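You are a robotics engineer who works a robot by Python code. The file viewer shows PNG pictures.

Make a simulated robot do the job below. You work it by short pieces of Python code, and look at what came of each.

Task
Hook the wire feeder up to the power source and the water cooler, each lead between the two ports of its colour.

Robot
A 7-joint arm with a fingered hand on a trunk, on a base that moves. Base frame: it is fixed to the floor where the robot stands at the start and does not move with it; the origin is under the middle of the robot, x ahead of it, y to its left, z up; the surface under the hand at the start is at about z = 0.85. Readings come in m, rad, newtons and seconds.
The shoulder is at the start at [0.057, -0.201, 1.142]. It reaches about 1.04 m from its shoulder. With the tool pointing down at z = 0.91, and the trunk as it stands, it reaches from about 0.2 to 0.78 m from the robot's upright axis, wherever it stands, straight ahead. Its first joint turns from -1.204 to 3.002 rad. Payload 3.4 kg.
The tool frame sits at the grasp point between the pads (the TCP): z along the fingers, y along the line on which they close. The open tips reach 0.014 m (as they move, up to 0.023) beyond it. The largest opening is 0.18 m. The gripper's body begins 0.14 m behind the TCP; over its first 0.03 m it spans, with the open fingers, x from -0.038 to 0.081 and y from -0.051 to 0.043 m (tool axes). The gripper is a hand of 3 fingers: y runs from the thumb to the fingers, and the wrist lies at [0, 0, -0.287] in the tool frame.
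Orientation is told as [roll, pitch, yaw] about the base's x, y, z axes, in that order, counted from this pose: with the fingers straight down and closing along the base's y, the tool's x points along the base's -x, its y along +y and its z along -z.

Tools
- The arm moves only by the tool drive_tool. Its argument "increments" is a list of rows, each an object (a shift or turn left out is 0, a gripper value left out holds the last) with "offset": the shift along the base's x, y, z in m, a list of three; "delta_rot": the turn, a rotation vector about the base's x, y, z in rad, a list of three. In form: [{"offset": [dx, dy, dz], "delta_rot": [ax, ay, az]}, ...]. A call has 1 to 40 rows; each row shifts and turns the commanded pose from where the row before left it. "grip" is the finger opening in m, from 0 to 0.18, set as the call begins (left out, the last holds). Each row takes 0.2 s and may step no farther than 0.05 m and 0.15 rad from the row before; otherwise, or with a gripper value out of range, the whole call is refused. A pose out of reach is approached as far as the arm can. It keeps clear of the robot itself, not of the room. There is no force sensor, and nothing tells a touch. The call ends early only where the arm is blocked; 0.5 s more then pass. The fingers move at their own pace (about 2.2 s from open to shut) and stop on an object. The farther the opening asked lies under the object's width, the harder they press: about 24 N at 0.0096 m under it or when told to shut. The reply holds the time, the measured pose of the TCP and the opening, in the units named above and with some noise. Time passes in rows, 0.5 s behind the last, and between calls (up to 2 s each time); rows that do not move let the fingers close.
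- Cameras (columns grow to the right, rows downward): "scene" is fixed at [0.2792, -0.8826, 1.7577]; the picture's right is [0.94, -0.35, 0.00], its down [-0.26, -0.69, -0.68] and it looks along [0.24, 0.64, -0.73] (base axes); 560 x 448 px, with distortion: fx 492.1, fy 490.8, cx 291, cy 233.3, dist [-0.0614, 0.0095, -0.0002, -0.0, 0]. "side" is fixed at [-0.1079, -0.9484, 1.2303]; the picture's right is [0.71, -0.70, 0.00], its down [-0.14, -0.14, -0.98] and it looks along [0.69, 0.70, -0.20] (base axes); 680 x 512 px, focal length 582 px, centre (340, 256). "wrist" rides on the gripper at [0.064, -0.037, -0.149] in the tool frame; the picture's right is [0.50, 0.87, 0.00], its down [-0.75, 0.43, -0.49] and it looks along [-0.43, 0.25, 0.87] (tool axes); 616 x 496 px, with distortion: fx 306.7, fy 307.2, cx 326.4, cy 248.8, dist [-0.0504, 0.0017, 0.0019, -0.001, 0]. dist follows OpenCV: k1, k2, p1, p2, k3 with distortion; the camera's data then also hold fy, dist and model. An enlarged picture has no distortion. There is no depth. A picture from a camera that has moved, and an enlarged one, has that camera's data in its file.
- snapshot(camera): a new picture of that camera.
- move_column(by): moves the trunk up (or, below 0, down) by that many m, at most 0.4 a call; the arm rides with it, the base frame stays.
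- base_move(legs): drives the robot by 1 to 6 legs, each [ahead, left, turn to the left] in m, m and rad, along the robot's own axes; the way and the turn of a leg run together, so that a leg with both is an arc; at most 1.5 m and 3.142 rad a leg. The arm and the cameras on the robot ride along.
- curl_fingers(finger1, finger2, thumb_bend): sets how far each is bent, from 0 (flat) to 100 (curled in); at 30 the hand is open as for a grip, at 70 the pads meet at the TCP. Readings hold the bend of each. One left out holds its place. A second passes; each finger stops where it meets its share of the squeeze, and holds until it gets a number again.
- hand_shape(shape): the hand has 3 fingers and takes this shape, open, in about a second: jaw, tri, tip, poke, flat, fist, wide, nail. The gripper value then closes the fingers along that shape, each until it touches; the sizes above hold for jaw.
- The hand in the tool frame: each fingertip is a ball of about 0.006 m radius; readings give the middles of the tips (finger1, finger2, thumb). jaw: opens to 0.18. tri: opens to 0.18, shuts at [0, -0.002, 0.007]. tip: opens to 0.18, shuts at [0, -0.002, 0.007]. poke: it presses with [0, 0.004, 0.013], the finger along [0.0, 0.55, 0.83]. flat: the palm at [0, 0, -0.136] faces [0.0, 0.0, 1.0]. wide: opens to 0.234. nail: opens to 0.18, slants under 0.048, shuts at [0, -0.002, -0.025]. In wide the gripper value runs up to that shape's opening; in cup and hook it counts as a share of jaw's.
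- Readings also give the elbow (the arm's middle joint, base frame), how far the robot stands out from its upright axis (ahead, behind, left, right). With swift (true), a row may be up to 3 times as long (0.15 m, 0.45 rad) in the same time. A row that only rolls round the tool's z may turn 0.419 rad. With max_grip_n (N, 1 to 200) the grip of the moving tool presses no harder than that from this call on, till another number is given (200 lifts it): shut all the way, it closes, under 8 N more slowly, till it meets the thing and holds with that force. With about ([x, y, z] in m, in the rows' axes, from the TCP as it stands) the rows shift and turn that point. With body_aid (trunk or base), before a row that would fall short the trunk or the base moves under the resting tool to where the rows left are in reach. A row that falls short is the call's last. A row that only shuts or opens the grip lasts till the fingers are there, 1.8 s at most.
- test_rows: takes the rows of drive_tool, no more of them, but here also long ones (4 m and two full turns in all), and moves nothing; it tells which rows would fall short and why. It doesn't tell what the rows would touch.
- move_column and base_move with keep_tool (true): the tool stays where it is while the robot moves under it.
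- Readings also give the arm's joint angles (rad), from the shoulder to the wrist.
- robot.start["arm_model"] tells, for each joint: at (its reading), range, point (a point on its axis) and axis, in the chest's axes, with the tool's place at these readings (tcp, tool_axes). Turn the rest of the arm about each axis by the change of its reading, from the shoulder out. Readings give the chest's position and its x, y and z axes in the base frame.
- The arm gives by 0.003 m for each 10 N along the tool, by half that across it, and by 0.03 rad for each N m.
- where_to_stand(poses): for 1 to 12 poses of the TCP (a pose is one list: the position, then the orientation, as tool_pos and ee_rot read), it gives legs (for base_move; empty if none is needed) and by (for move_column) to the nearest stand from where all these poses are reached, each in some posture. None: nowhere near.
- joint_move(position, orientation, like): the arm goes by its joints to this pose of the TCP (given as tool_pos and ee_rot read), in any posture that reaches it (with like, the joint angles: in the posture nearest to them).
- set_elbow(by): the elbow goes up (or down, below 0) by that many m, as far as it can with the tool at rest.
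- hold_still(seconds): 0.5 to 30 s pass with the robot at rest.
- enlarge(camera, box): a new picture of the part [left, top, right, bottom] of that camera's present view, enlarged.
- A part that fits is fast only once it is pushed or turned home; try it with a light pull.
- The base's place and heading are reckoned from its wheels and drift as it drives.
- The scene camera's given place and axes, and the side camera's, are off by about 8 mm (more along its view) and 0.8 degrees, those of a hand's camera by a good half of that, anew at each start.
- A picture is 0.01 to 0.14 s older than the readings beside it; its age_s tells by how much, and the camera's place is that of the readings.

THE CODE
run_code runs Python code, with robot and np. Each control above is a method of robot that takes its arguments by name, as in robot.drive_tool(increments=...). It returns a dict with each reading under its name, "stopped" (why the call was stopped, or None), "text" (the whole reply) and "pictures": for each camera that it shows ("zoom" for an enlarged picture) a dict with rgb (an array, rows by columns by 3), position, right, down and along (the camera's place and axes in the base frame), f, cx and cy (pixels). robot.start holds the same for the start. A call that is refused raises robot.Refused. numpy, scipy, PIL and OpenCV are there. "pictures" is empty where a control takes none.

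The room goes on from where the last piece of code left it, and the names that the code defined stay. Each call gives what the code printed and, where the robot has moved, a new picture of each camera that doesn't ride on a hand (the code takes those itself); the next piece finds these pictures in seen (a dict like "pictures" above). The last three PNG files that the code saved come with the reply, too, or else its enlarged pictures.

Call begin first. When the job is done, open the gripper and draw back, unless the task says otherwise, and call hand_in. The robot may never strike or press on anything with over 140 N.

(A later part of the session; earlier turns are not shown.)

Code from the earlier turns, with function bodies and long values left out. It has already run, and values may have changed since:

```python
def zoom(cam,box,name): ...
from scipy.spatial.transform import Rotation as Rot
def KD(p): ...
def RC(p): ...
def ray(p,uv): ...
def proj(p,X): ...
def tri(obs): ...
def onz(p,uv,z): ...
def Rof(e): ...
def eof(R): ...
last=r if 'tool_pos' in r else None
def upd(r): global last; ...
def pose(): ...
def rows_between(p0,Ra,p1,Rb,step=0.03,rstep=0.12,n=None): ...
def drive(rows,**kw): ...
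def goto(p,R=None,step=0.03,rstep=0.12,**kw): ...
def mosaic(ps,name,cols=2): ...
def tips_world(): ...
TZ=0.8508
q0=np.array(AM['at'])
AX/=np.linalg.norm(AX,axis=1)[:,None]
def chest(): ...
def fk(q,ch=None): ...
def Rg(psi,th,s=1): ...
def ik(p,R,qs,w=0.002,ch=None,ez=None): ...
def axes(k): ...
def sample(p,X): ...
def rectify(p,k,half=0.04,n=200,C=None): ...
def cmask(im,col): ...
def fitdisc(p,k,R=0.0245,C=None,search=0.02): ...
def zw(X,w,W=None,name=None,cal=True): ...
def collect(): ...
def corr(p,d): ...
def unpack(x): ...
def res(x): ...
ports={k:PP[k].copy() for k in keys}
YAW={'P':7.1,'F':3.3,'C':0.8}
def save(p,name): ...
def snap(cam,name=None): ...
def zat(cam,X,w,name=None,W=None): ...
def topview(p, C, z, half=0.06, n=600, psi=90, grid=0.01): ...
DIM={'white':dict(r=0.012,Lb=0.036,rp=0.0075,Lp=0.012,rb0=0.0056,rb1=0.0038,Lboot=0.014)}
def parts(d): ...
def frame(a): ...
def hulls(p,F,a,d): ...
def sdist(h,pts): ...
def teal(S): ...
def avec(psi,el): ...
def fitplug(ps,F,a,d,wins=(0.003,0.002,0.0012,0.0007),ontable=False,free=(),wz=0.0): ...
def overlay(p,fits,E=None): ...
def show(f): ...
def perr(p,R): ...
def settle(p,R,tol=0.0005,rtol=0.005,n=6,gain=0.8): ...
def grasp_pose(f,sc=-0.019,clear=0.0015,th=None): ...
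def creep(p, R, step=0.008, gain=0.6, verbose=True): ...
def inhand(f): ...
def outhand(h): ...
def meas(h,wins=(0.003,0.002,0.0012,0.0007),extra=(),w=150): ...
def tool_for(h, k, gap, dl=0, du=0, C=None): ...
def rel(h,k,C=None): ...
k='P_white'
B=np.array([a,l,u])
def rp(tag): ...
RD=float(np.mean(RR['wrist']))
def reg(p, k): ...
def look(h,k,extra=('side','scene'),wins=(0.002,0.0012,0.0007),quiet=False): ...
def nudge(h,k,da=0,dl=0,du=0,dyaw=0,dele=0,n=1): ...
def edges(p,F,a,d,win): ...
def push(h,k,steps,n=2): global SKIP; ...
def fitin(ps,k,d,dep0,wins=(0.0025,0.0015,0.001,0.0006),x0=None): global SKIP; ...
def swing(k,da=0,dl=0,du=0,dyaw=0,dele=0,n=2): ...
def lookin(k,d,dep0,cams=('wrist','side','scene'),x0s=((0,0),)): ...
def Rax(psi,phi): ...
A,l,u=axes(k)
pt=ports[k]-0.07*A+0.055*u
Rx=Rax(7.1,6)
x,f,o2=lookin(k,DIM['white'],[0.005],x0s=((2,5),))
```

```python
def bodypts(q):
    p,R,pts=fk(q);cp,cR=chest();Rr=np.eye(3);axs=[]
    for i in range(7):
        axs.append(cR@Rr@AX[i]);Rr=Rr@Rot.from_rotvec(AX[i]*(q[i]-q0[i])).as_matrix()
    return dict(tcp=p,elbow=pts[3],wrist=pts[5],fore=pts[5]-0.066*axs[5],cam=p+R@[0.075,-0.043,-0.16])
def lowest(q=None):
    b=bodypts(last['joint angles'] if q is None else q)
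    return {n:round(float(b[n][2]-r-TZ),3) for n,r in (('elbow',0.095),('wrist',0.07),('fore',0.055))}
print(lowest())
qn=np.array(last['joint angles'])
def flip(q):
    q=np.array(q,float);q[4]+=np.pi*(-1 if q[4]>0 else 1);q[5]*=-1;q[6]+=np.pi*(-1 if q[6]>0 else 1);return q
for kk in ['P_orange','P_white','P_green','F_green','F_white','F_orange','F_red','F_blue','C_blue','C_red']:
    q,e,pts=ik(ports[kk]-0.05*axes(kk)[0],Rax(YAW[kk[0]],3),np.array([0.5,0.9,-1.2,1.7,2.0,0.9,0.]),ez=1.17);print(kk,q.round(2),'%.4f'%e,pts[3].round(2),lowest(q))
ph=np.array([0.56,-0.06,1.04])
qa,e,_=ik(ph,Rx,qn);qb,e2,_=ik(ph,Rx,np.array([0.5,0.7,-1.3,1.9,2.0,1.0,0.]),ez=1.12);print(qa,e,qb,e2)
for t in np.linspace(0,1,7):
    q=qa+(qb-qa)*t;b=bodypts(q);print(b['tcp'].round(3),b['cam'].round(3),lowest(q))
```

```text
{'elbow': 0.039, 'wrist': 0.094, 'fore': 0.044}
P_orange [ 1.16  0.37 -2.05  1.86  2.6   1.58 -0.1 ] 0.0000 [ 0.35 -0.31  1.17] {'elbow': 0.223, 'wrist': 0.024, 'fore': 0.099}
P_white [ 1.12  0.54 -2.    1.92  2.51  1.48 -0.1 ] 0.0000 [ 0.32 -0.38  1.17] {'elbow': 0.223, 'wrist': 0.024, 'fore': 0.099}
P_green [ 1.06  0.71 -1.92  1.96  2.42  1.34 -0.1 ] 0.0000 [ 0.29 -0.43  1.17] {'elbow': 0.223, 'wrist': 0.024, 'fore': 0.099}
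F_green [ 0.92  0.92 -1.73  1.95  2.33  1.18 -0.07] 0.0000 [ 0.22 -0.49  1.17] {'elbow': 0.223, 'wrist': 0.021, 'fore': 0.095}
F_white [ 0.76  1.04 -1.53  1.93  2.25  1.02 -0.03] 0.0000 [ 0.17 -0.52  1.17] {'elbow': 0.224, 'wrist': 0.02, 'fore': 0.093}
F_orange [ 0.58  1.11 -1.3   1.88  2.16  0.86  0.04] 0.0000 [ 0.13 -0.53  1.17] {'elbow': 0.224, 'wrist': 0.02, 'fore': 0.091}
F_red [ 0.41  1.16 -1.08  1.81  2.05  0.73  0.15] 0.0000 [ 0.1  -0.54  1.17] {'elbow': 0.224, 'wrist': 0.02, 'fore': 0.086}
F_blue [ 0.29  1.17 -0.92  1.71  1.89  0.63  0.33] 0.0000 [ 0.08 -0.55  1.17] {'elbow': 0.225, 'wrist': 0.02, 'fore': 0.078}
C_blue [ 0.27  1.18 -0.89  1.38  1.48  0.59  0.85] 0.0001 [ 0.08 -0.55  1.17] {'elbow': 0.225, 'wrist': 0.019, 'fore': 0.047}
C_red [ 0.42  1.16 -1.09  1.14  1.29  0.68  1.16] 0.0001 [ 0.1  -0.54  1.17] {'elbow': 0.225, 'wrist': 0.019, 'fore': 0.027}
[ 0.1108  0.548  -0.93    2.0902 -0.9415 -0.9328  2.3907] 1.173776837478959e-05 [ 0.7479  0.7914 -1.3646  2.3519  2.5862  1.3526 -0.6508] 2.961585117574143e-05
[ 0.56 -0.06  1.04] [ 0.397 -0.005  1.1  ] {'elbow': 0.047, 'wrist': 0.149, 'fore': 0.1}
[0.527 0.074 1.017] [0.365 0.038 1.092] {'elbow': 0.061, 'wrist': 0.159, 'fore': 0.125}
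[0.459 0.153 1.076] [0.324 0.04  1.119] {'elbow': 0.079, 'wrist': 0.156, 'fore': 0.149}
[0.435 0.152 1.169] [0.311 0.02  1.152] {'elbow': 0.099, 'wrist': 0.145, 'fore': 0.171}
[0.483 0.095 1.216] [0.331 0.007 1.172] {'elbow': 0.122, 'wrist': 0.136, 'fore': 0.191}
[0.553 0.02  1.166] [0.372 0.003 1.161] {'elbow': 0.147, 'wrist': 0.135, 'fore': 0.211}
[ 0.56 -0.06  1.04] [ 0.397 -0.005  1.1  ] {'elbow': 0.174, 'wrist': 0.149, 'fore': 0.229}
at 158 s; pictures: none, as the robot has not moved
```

```python
goto(ph,Rx)
upd(robot.joint_move(position=ph.tolist(),orientation=eof(Rx).tolist(),like=qb.tolist()))
print(last['text']);print(lowest())
Rx=Rax(7.1,3)
goto(ports[k]-0.075*A+0.045*u,Rx,step=0.02)
print(last['joint angles'],lowest())
x,f,o2=lookin(k,DIM['white'],[0.005],x0s=((2,5),),cams=('side','scene'))
mosaic(o2,'z1.png')
```

```text
at [ 0.5583 -0.0623  1.0368] err [-0.0017 -0.0023 -0.0032] rot err 0.008 open 0.023
time: 163.9
tool_pos: [0.559, -0.0605, 1.0406]
ee_rot: [1.364, 1.037, -1.627]
opening: 0.023
shape: fingers
bend: [63.0, 63.0, 63.0]
fingertips: [[0.0188, 0.011, 0.0068], [-0.0191, 0.0111, 0.0073], [0.0, -0.0216, 0.0067]]
joint angles: [0.693, 0.782, -1.312, 2.367, 2.573, 1.346, -0.693]
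elbow: [0.2163, -0.4513, 1.1094]
trunk travel left (down, up): [-0.438, 0.104]
robot x, y, heading: [-0.0001, -0.0028, 0.001]
stands out: [0.579, 0.255, 0.237, 0.53]
chest position: [0.0045, -0.0045, 1.3321]
chest axes: [[1.0, 0.0, -0.0083], [0.0, 1.0, 0.0039], [0.0083, -0.0039, 1.0]]
{'elbow': 0.163, 'wrist': 0.152, 'fore': 0.232}
at [ 0.5974 -0.0546  0.9746] err [ 0.0029 -0.0013 -0.0001] rot err 0.001 open 0.023
[0.637, 0.707, -1.361, 2.126, 2.379, 1.218, -0.536] {'elbow': 0.137, 'wrist': 0.07, 'fore': 0.151}
depth 5.3 of 11.9 yaw 1.5 el 5.9 off -0.2 0.0 score 201 tips [[-64.3, -1.8, 66.3], [-65.6, -20.8, 33.5], [-66.1, 17.1, 33.8]]
at 165 s; pictures: scene, side, z1.png
```

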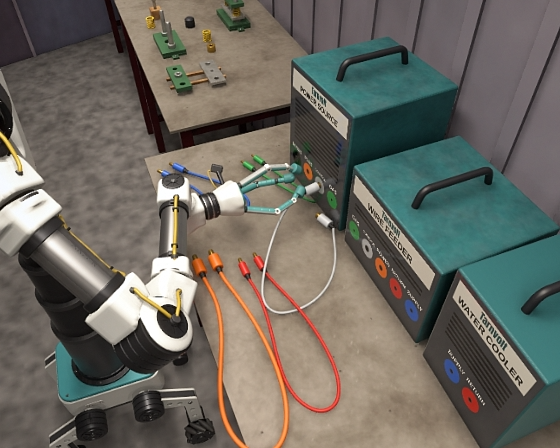

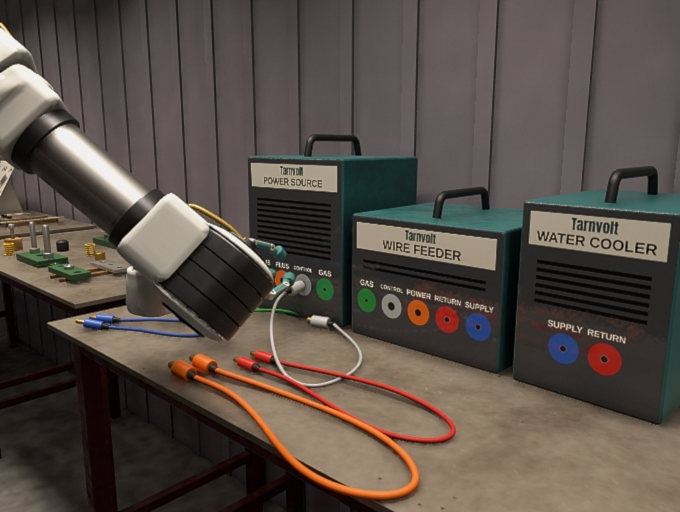

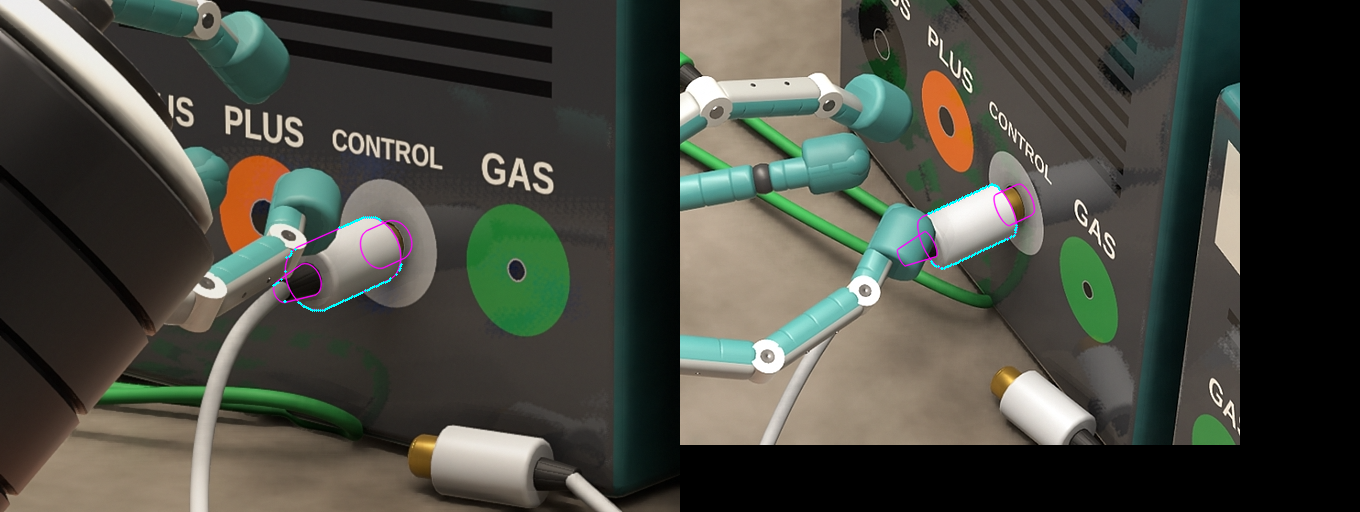

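```python
Rx=Rax(7.1,5.5)
def ringpose(k,a_,l_=0,u_=0,R=None):
    A,l,u=axes(k);R=Rx if R is None else R
    return ports[k]+a_*A+l_*l+u_*u-R@np.array([0,0,0.007])
goto(ringpose(k,-0.055,-0.002,0.02),Rx,step=0.01)
b=bodypts(last['joint angles']);print(lowest(),b)
i1=zat('side',b['wrist']-[0,0,0.04],200)
creep(ringpose(k,-0.055,-0.002,-0.003),Rx,step=0.008)
x,f,o2=lookin(k,DIM['white'],[0.005],x0s=((2,5),),cams=('wrist','scene'))
b=bodypts(last['joint angles']);i2=zat('side',b['wrist']-[0,0,0.04],200)
mosaic(o2+[i1,i2],'z1.png')
```

```text
at [ 0.607  -0.054   0.9526] err [-0.0007 -0.0003  0.0022] rot err 0.003 open 0.023
{'elbow': 0.137, 'wrist': 0.06, 'fore': 0.14} {'tcp': array([ 0.604 , -0.0508,  0.954 ]), 'elbow': array([ 0.2168, -0.4233,  1.0829]), 'wrist': array([ 0.3203, -0.0868,  0.9805]), 'fore': array([ 0.3263, -0.0858,  1.0463]), 'cam': array([0.4406, 0.0038, 1.012 ])}
0 err mm [ 0.3 -2.6  1.9] rot [ 0.    -0.002 -0.001]
1 err mm [-0.4 -0.7  0.6] rot [-0.004 -0.001 -0.001]
2 err mm [ 0.  -0.3  1.1] rot [-0.001 -0.001 -0.003]
3 err mm [ 0.7 -2.   0.1] rot [-0.001 -0.002 -0.003]
depth 4.6 of 11.9 yaw 3.2 el 4.2 off -0.0 -0.2 score 218 tips [[-53.5, -0.1, 18.6], [-56.1, -19.1, -14.1], [-56.8, 18.8, -13.8]]
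at 169 s; pictures: scene, side, z1.png
```

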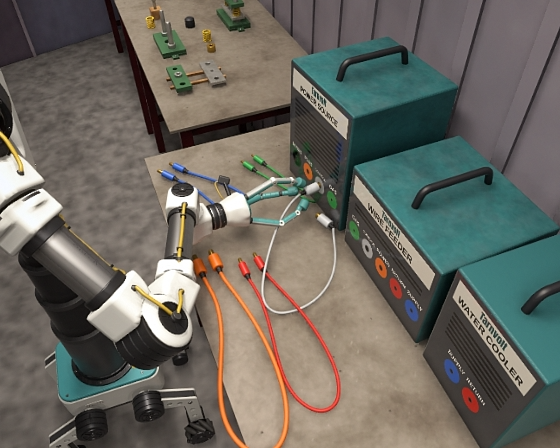

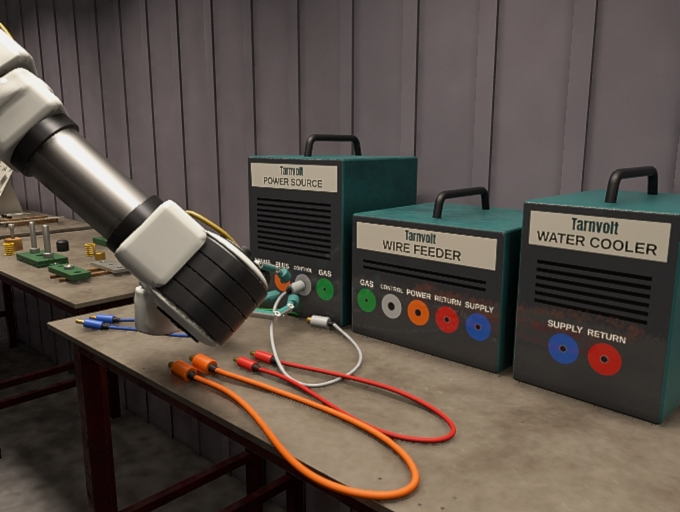

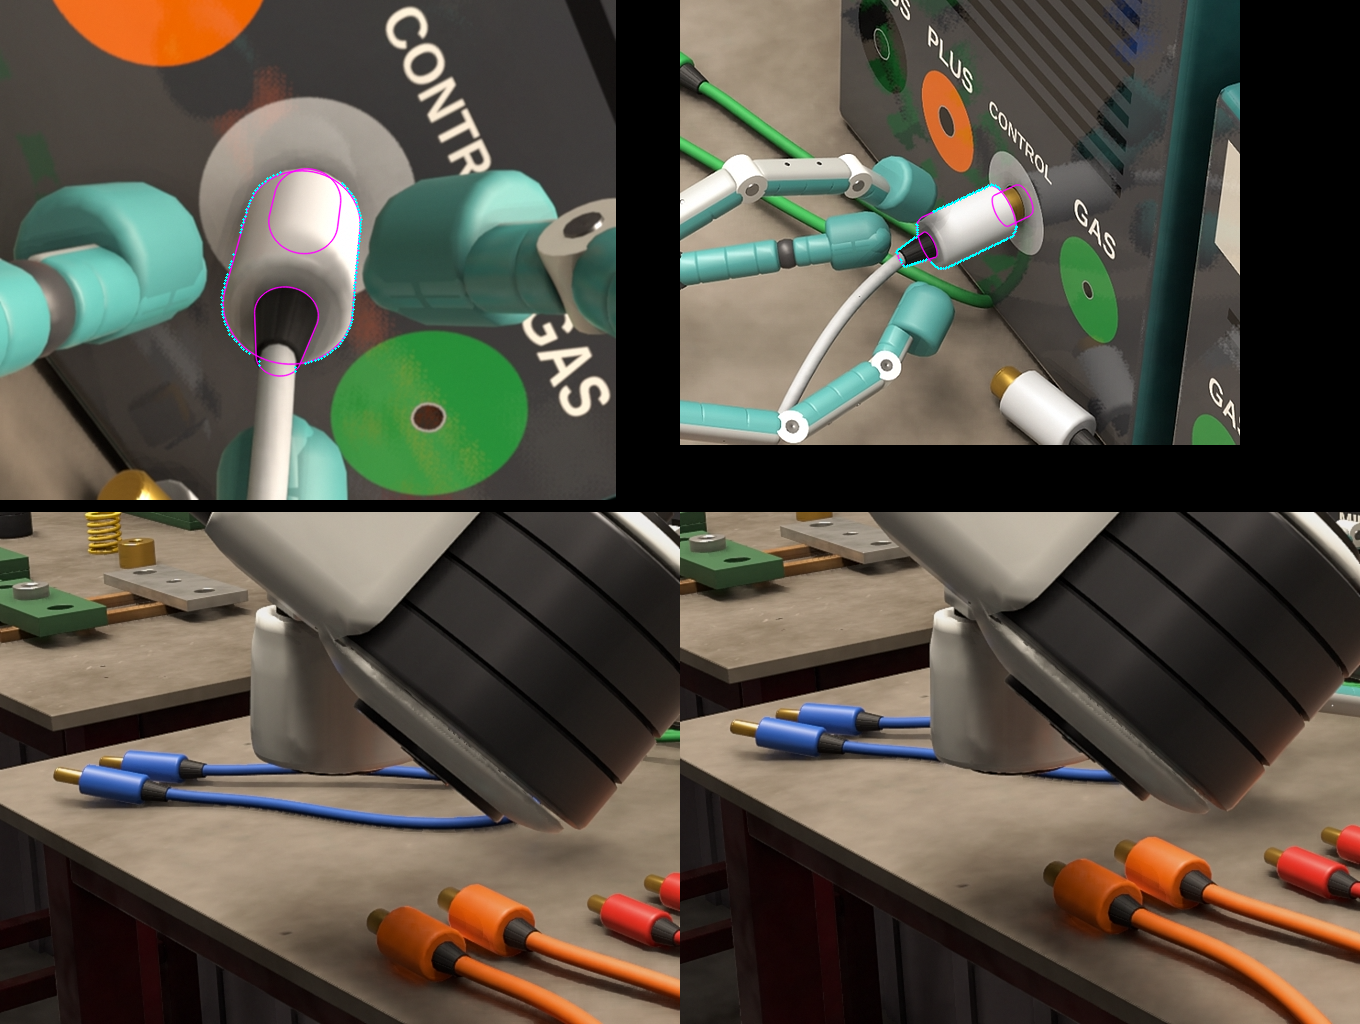

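```python
swing(k,da=0.002,dl=-0.0015,du=0,n=1)
upd(robot.curl_fingers(finger1=67.3,finger2=67.3,thumb_bend=67.3));print(last['fingertips'])
x,f,o2=lookin(k,DIM['white'],[0.005],x0s=((2,4),),cams=('wrist','scene'))
swing(k,da=0.002,dl=0.001,du=0.002,n=2)
x,f,o3=lookin(k,DIM['white'],[0.005],x0s=((1,2),),cams=('wrist','scene'))
pa,_=pose();tot=0
for i in range(2):
    swing(k,da=0.002,n=2);tot+=2;print('cmd',tot,B@(pose()[0]-pa)*1000,last['fingertips'])
    x,f,o3=lookin(k,DIM['white'],[x[0],x[0]+0.003],x0s=((0,0),),cams=('wrist','scene'))
mosaic(o2+o3,'z1.png')
```

```text
[[0.0105, 0.0062, 0.0066], [-0.0117, 0.0068, 0.0066], [-0.0003, -0.0132, 0.0067]]
depth 4.7 of 11.9 yaw 3.8 el 4.1 off 0.1 -0.3 score 161 tips [[-52.5, -3.2, 9.2], [-54.3, -14.9, -9.7], [-54.3, 8.2, -9.8]]
depth 4.9 of 11.9 yaw 3.8 el 4.3 off 0.1 -0.3 score 152 tips [[-51.1, -2.9, 10.9], [-51.1, -15.4, -8.3], [-52.9, 8.5, -8.1]]
cmd 2 [ 1.0294  0.1741 -0.6   ] [[0.0105, 0.0062, 0.0066], [-0.0123, 0.0075, 0.0084], [-0.0003, -0.0132, 0.0067]]
depth 4.9 of 11.9 yaw 2.7 el 4.9 off 0.1 -0.3 score 143 tips [[-50.0, -2.8, 10.3], [-50.1, -15.3, -8.9], [-51.8, 8.7, -8.7]]
cmd 4 [ 4.4899  0.4485 -0.2   ] [[0.0105, 0.0062, 0.0066], [-0.0123, 0.0075, 0.0084], [-0.0003, -0.0132, 0.0067]]
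depth 4.9 of 11.9 yaw 2.7 el 5.0 off 0.1 -0.2 score 143 tips [[-46.6, -2.5, 10.7], [-46.6, -15.0, -8.5], [-48.4, 8.9, -8.3]]
at 174 s; pictures: scene, side, z1.png
```

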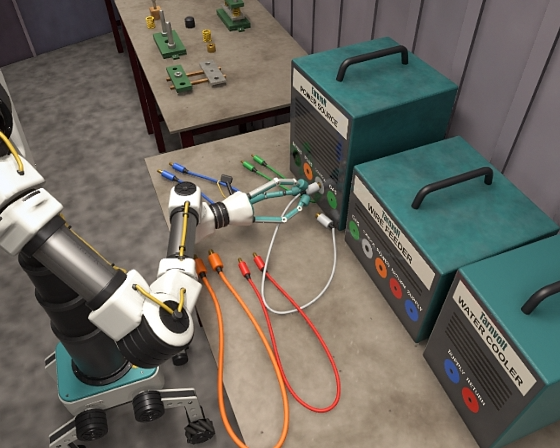

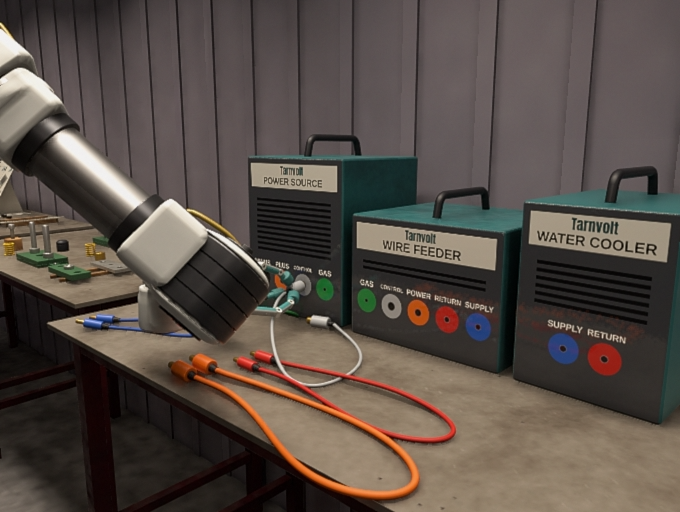

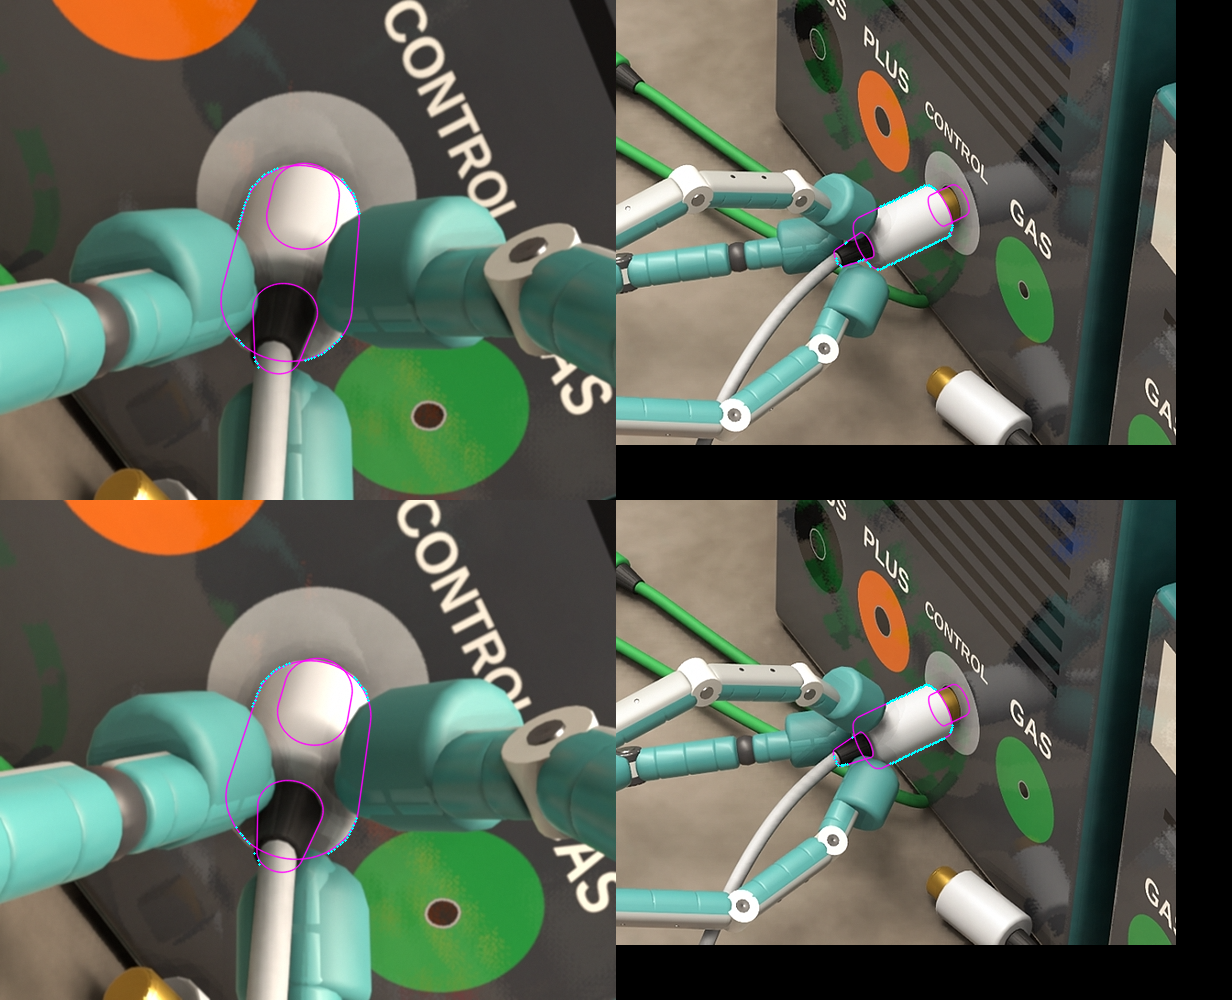

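```python
swing(k,da=-0.002,dl=0.0025,du=0.001,n=2)
upd(robot.curl_fingers(finger1=68.3,finger2=68.3,thumb_bend=68.3));print(last['fingertips'])
x,f,o2=lookin(k,DIM['white'],[0.005],x0s=((0,2),),cams=('wrist','scene'))
pa,_=pose();tot=0
for i in range(4):
    c=(tips_world()-ports[k]).mean(0)@B.T
    swing(k,da=0.0025,dl=-0.4*c[1],du=-0.4*c[2],n=2);tot+=2.5;print('cmd',tot,B@(pose()[0]-pa)*1000,last['fingertips'])
    x,f,o3=lookin(k,DIM['white'],[x[0],x[0]+0.003],x0s=((0,0),),cams=('wrist','scene'))
mosaic(o2+o3,'z1.png')
```

```text
[[0.0091, 0.0054, 0.0068], [-0.0105, 0.0064, 0.0073], [-0.0001, -0.012, 0.008]]
depth 4.3 of 11.9 yaw 2.3 el 0.1 off 0.1 0.1 score 112 tips [[-49.0, -0.9, 9.8], [-50.0, -11.6, -6.6], [-49.3, 9.6, -6.9]]
cmd 2.5 [-0.4962  0.0618 -0.1   ] [[0.0091, 0.0054, 0.0068], [-0.0072, 0.0064, 0.0099], [-0.0003, -0.0183, 0.0101]]
depth 6.2 of 11.9 yaw -5.6 el 4.3 off 1.1 -0.2 score 118 tips [[-49.5, -0.8, 9.7], [-47.7, -9.9, -4.2], [-48.0, 15.0, -10.5]]
cmd 5.0 [-0.3969  0.0494  1.    ] [[0.0109, 0.0062, 0.0071], [-0.0083, 0.007, 0.0084], [-0.0003, -0.0122, 0.0081]]
depth 7.8 of 11.9 yaw -2.8 el 5.8 off -1.2 1.8 score 86 tips [[-48.9, -0.6, 12.7], [-49.2, -10.9, -3.6], [-49.7, 9.7, -6.3]]
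cmd 7.5 [0.6696 0.5212 1.    ] [[0.0091, 0.0002, 0.0067], [-0.0106, -0.0003, 0.007], [0.0, -0.0116, 0.007]]
depth 7.0 of 11.9 yaw 0.4 el -0.8 off 0.5 0.2 score 132 tips [[-48.7, 4.2, 8.2], [-50.0, -5.3, -9.0], [-49.7, 9.8, -5.5]]
cmd 10.0 [1.1657 0.4594 1.2   ] [[0.0077, 0.0052, 0.0083], [-0.0117, 0.0055, 0.0088], [0.0002, -0.0113, 0.0068]]
depth 8.7 of 11.9 yaw 5.1 el -2.9 off 0.0 0.3 score 131 tips [[-46.5, -0.9, 9.6], [-47.5, -10.9, -7.1], [-49.4, 9.6, -5.0]]
at 182 s; pictures: scene, side, z1.png
```

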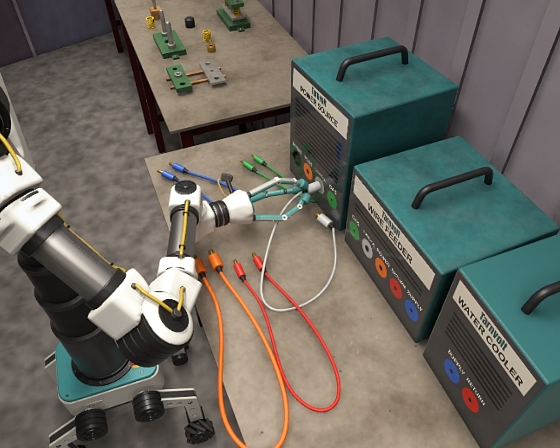

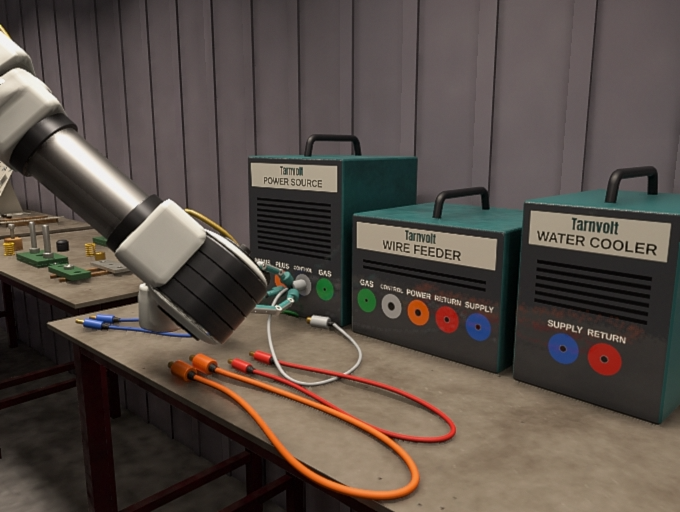

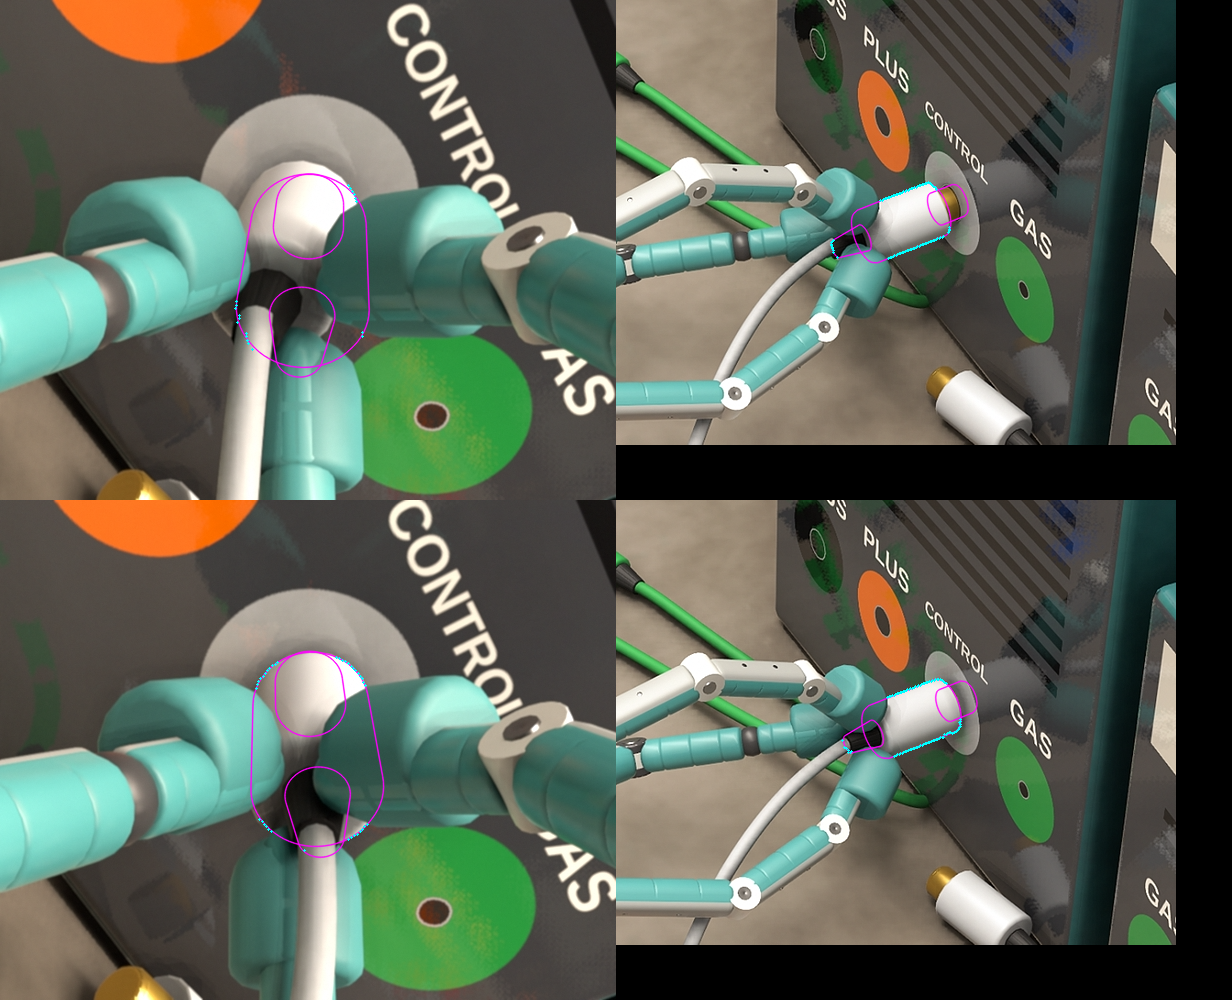

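```python
ims=[]
for i in range(4):
    upd(robot.hold_still(seconds=0.5));print(B@(pose()[0]-pa)*1000,last['fingertips'],last['bend'])
    ims.append(zat('scene',ports[k]-0.04*A,94))
mosaic(ims,'z1.png')
```

```text
[ 6.6733 -0.6297  1.    ] [[0.0107, 0.004, 0.005], [-0.0078, 0.0067, 0.0054], [0.0002, -0.0113, 0.0068]] [68.0, 69.0, 68.0]
[5.3084 0.5481 3.3   ] [[0.01, 0.0036, 0.0064], [-0.0069, 0.0104, 0.0056], [0.0002, -0.0113, 0.0068]] [68.0, 68.0, 68.0]
[5.3084 0.5481 3.3   ] [[0.01, 0.0036, 0.0064], [-0.0069, 0.0104, 0.0056], [0.0002, -0.0113, 0.0068]] [68.0, 68.0, 68.0]
[5.3084 0.5481 3.3   ] [[0.01, 0.0036, 0.0064], [-0.0069, 0.0104, 0.0056], [0.0002, -0.0113, 0.0068]] [68.0, 68.0, 68.0]
at 184 s; pictures: scene, side, z1.png
```

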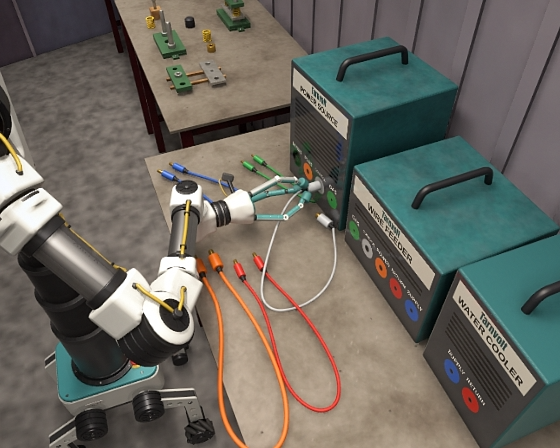

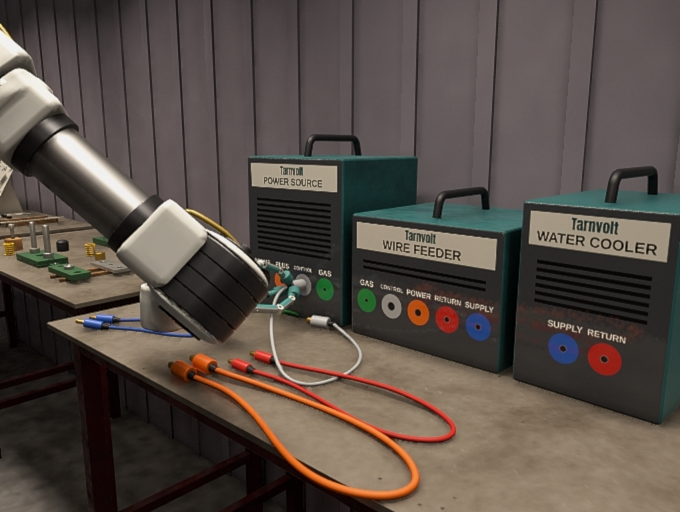

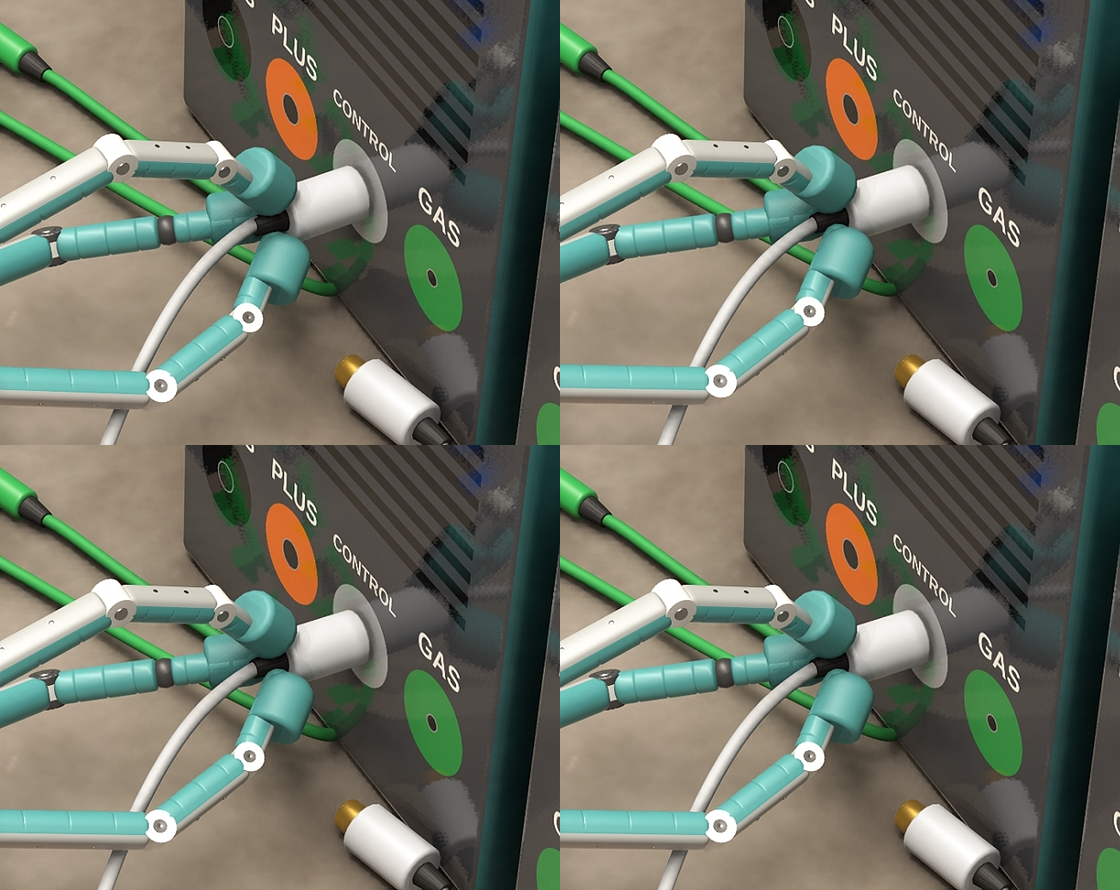

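```python
x,f,o3=lookin(k,DIM['white'],[0.0115],x0s=((0,0),),cams=('wrist','scene'))
swing(k,da=-0.008,n=3)
upd(robot.curl_fingers(finger1=62,finger2=62,thumb_bend=62))
x,f,o2=lookin(k,DIM['white'],[0.009,0.0115],x0s=((0,0),),cams=('wrist','scene'))
fd=fitdisc(zat('scene',ports['P_green'],94),'P_green',R=RD,search=0.01);print('unit shift mm',(fd['C']-ports['P_green'])*1000)
mosaic(o3+o2,'z1.png')
```

```text
depth 10.0 of 11.9 yaw 1.1 el -3.2 off 0.0 0.6 score 120 tips [[-44.1, 1.7, 13.0], [-45.9, -12.6, 1.9], [-45.2, 9.7, -2.9]]
depth 9.1 of 11.9 yaw 1.8 el -1.7 off 0.2 0.4 score 206 tips [[-45.7, -0.2, 24.7], [-48.7, -22.7, -12.5], [-47.3, 20.6, -11.8]]
unit shift mm [ 0.0241 -0.1933  0.1892]
at 186 s; pictures: scene, side, z1.png
```

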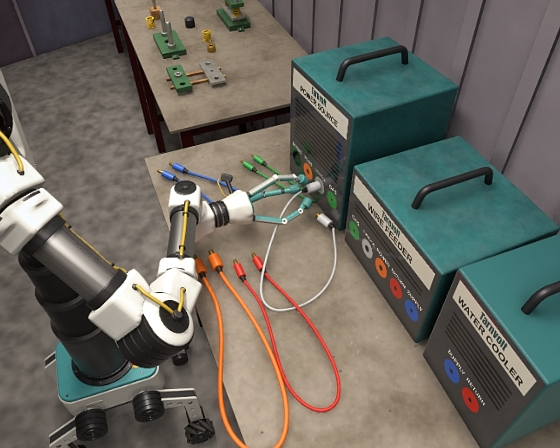

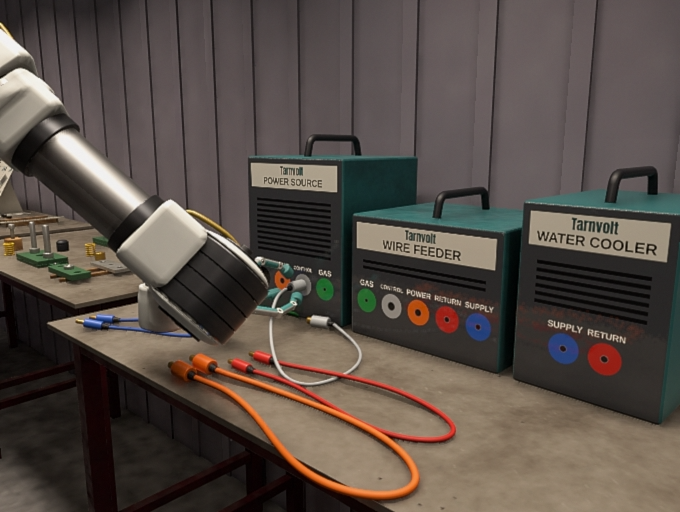

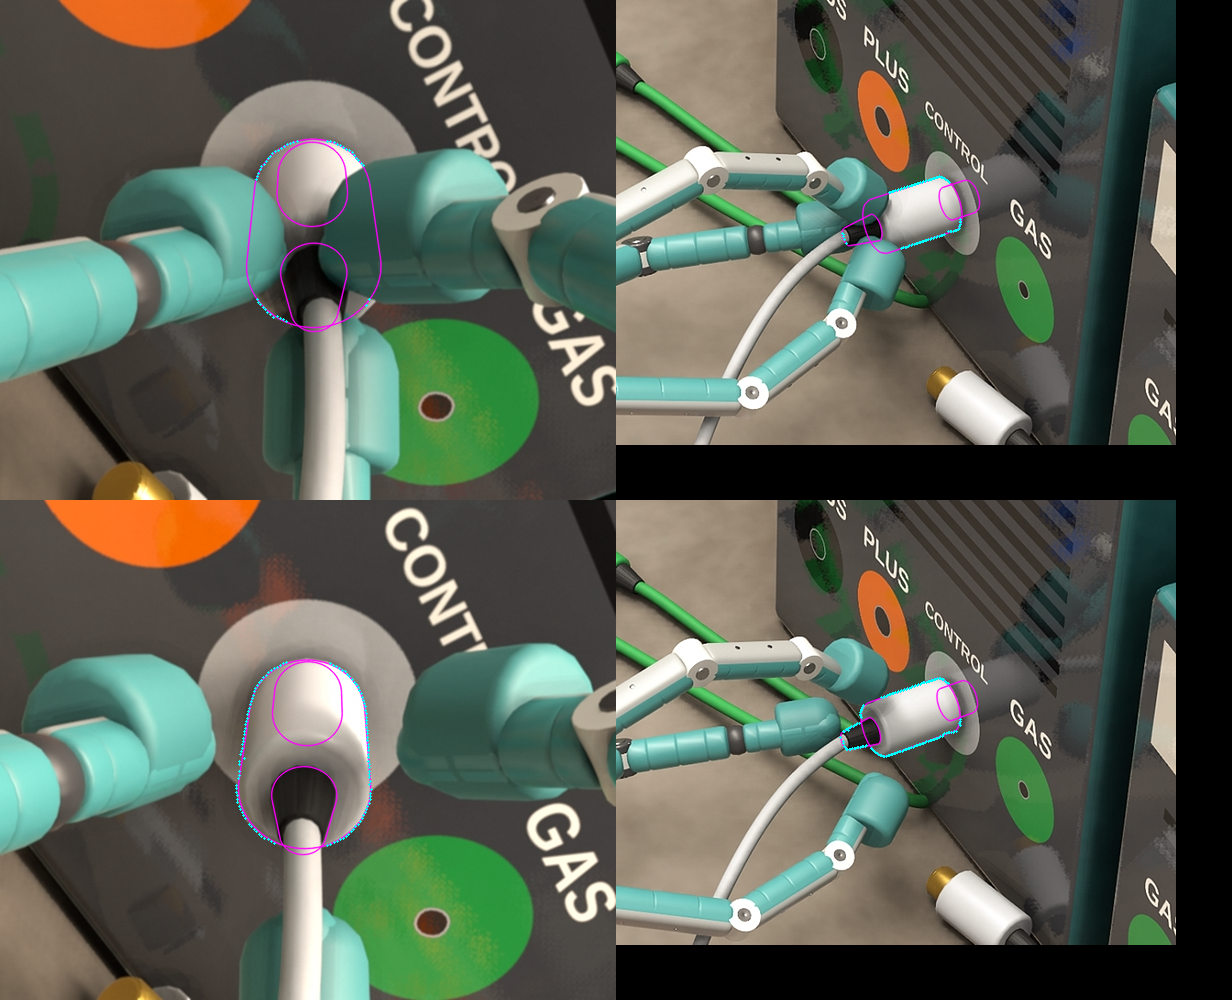

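```python
def ringc(k): 
    A,l,u=axes(k);return (tips_world()-ports[k]).mean(0)@np.array([A,l,u]).T
def ringto(k,a_,l_=0,u_=0,n=3,tol=0.0007):
    for i in range(n):
        e=np.array([a_,l_,u_])-ringc(k)
        if np.linalg.norm(e)<tol: break
        swing(k,*(0.9*e),n=2)
    print('ring',(ringc(k)*1000).round(1))
ringto(k,-0.050,-0.0005,0.0005)
upd(robot.curl_fingers(finger1=67.5,finger2=67.5,thumb_bend=67.5));print(last['fingertips'])
pa,_=pose();tot=0
for i in range(5):
    swing(k,da=0.003,n=2);tot+=3;print('cmd',tot,B@(pose()[0]-pa)*1000,last['fingertips'])
    x,f,o3=lookin(k,DIM['white'],[x[0],x[0]+0.002],x0s=((0,0),),cams=('wrist','scene'))
    if x[0]>0.0113: break
fd=fitdisc(zat('scene',ports['P_green'],94),'P_green',R=RD,search=0.01);print('unit shift mm',(fd['C']-ports['P_green'])*1000)
mosaic(o3,'z1.png')
```

```text
ring [-50.3  -0.7  -0.8]
[[0.0108, 0.006, 0.0068], [-0.0107, 0.0068, 0.007], [0.0001, -0.0126, 0.0085]]
cmd 3 [ 2.8287 -1.5616  1.5   ] [[0.0108, 0.006, 0.0068], [-0.0107, 0.0068, 0.007], [0.0001, -0.0126, 0.0085]]
depth 9.6 of 11.9 yaw 2.4 el -2.1 off 0.2 0.2 score 165 tips [[-46.7, -1.9, 12.9], [-48.2, -13.4, -5.3], [-46.7, 8.8, -5.8]]
cmd 6 [6.09 0.35 0.4 ] [[0.0108, 0.006, 0.0068], [-0.0107, 0.0068, 0.007], [0.0001, -0.0126, 0.0085]]
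depth 9.5 of 11.9 yaw 2.5 el -1.8 off 0.3 0.2 score 149 tips [[-43.4, 0.0, 11.8], [-44.9, -11.5, -6.4], [-43.5, 10.7, -6.9]]
cmd 9 [ 7.9754  0.1151 -0.2   ] [[0.0124, 0.0071, 0.0069], [-0.0123, 0.0065, 0.0074], [0.0001, -0.0126, 0.0085]]
depth 9.6 of 11.9 yaw 2.5 el -2.0 off 0.2 0.2 score 139 tips [[-41.3, -0.4, 13.1], [-42.8, -12.3, -8.5], [-41.6, 10.5, -7.5]]
cmd 12 [8.4963 0.2518 0.3   ] [[0.0124, 0.0071, 0.0069], [-0.0119, 0.0057, 0.0076], [0.0001, -0.0126, 0.0085]]
depth 9.8 of 11.9 yaw 1.3 el -0.3 off 0.3 -0.0 score 143 tips [[-40.7, -0.3, 13.6], [-42.1, -11.2, -8.1], [-41.1, 10.6, -7.0]]
cmd 15 [10.6049  0.1907 -1.3   ] [[0.0124, 0.0071, 0.0069], [-0.0119, 0.0057, 0.0076], [-0.0003, -0.0133, 0.0069]]
no disc
depth 10.0 of 11.9 yaw -0.3 el 2.2 off 0.1 -0.0 score 124 tips [[-38.6, -0.3, 12.0], [-39.9, -11.2, -9.8], [-40.6, 11.0, -9.1]]
unit shift mm [ 0.0259 -0.208   0.2192]
at 194 s; pictures: scene, side, z1.png
```

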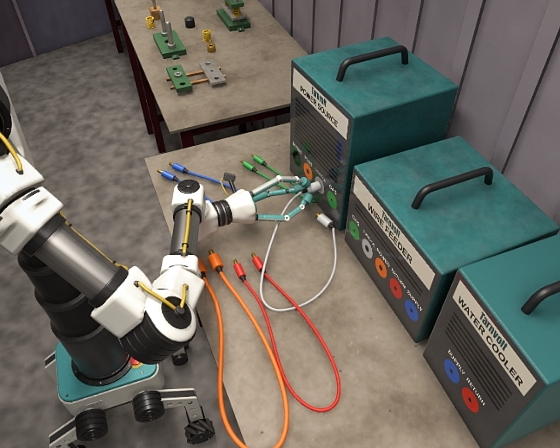

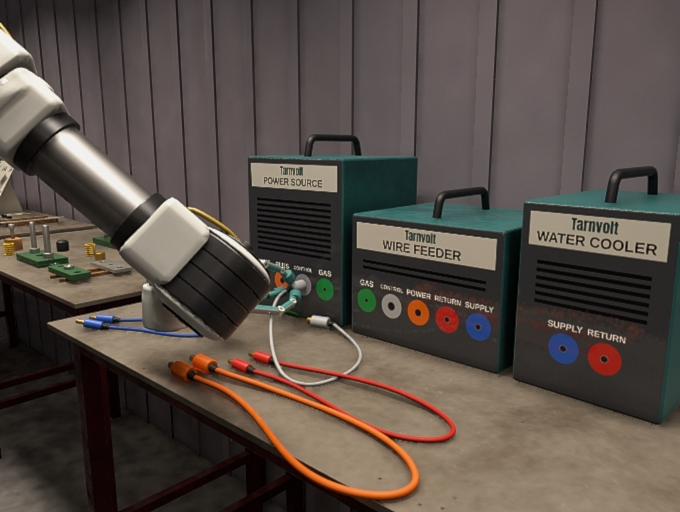

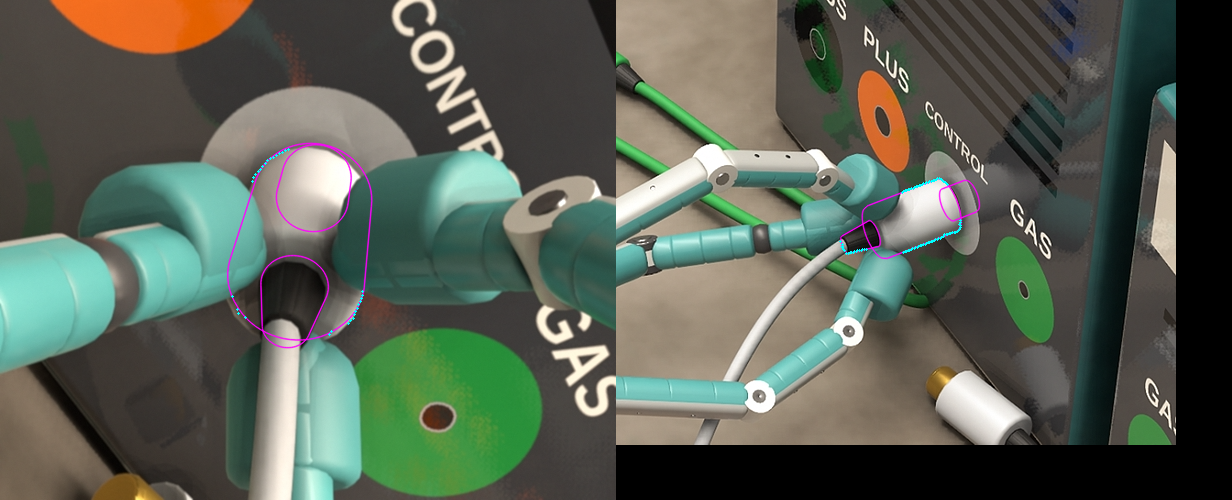

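```python
for i in range(3):
    swing(k,da=0.003,du=0.0006 if i==0 else 0,n=2);tot+=3;print('cmd',tot,B@(pose()[0]-pa)*1000,last['fingertips'])
    x,f,o3=lookin(k,DIM['white'],[x[0],x[0]+0.002],x0s=((0,0),),cams=('wrist','scene'))
    if x[0]>0.0113 or abs(np.array(last['fingertips'])[:,:2]).max()>0.017: break
fd=fitdisc(zat('scene',ports['P_green'],94),'P_green',R=RD,search=0.01);print('unit shift mm',(fd['C']-ports['P_green'])*1000)
mosaic(o3,'z1.png')
```

```text
cmd 18 [10.9263  2.7707 -1.1   ] [[0.0125, 0.0069, 0.0063], [-0.0128, 0.0068, 0.0053], [0.0, -0.0137, 0.0084]]
no disc
depth 10.3 of 11.9 yaw -0.5 el 1.8 off 0.0 0.1 score 117 tips [[-38.8, 2.5, 12.2], [-42.0, -10.1, -9.6], [-38.9, 14.1, -9.1]]
cmd 21 [13.2591  0.4647 -2.    ] [[0.013, 0.0083, 0.0077], [-0.0126, 0.007, 0.0075], [0.0007, -0.0124, 0.0076]]
depth 11.6 of 11.9 yaw 0.4 el 2.7 off 0.3 -0.2 score 133 tips [[-35.0, -0.8, 12.2], [-37.5, -12.5, -10.4], [-37.2, 11.0, -8.6]]
unit shift mm [ 0.026  -0.2084  0.2186]
at 196 s; pictures: scene, side, z1.png
```

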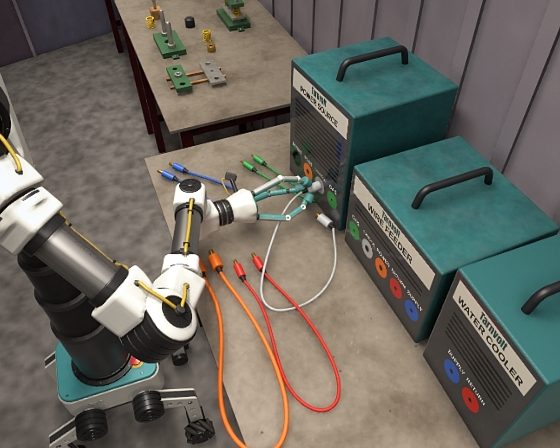

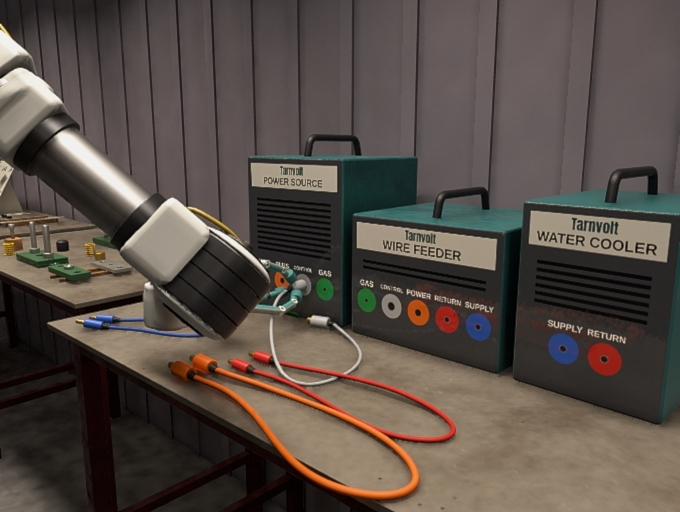

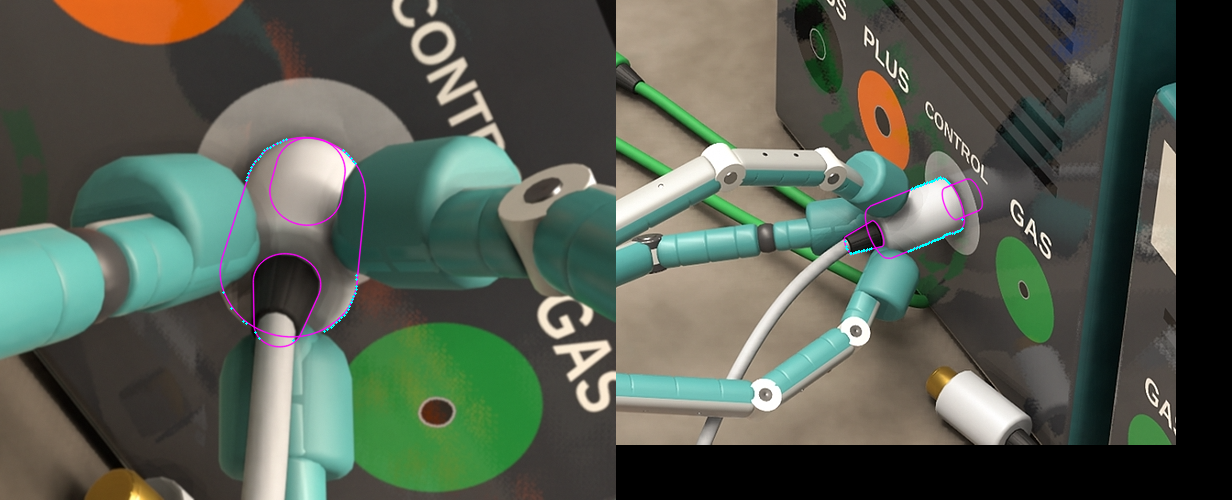

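```python
swing(k,da=0.003,du=0.001,n=2);tot+=3;print('cmd',tot,B@(pose()[0]-pa)*1000,last['fingertips'])
upd(robot.hold_still(seconds=0.5))
x,f,o3=lookin(k,DIM['white'],[x[0]],x0s=((0,0),),cams=('wrist','scene'))
swing(k,da=-0.016,n=4)
upd(robot.curl_fingers(finger1=62,finger2=62,thumb_bend=62))
upd(robot.hold_still(seconds=1))
x,f,o2=lookin(k,DIM['white'],[0.0095,0.0115],x0s=((0,0),),cams=('wrist','scene'))
mosaic(o3+o2,'z1.png')
```

```text
cmd 24 [14.0406  0.2666 -0.8   ] [[0.013, 0.0083, 0.0077], [-0.0127, 0.0066, 0.006], [-0.0004, -0.0142, 0.0063]]
no disc
depth 11.4 of 11.9 yaw 1.0 el -0.0 off -0.0 0.1 score 104 tips [[-34.5, -0.0, 14.0], [-36.1, -12.8, -7.7], [-36.7, 12.1, -7.5]]
depth 11.1 of 11.9 yaw -0.4 el 1.0 off 0.3 0.1 score 224 tips [[-38.8, -1.1, 26.1], [-43.4, -22.5, -10.2], [-41.8, 19.1, -10.1]]
at 201 s; pictures: scene, side, z1.png
```

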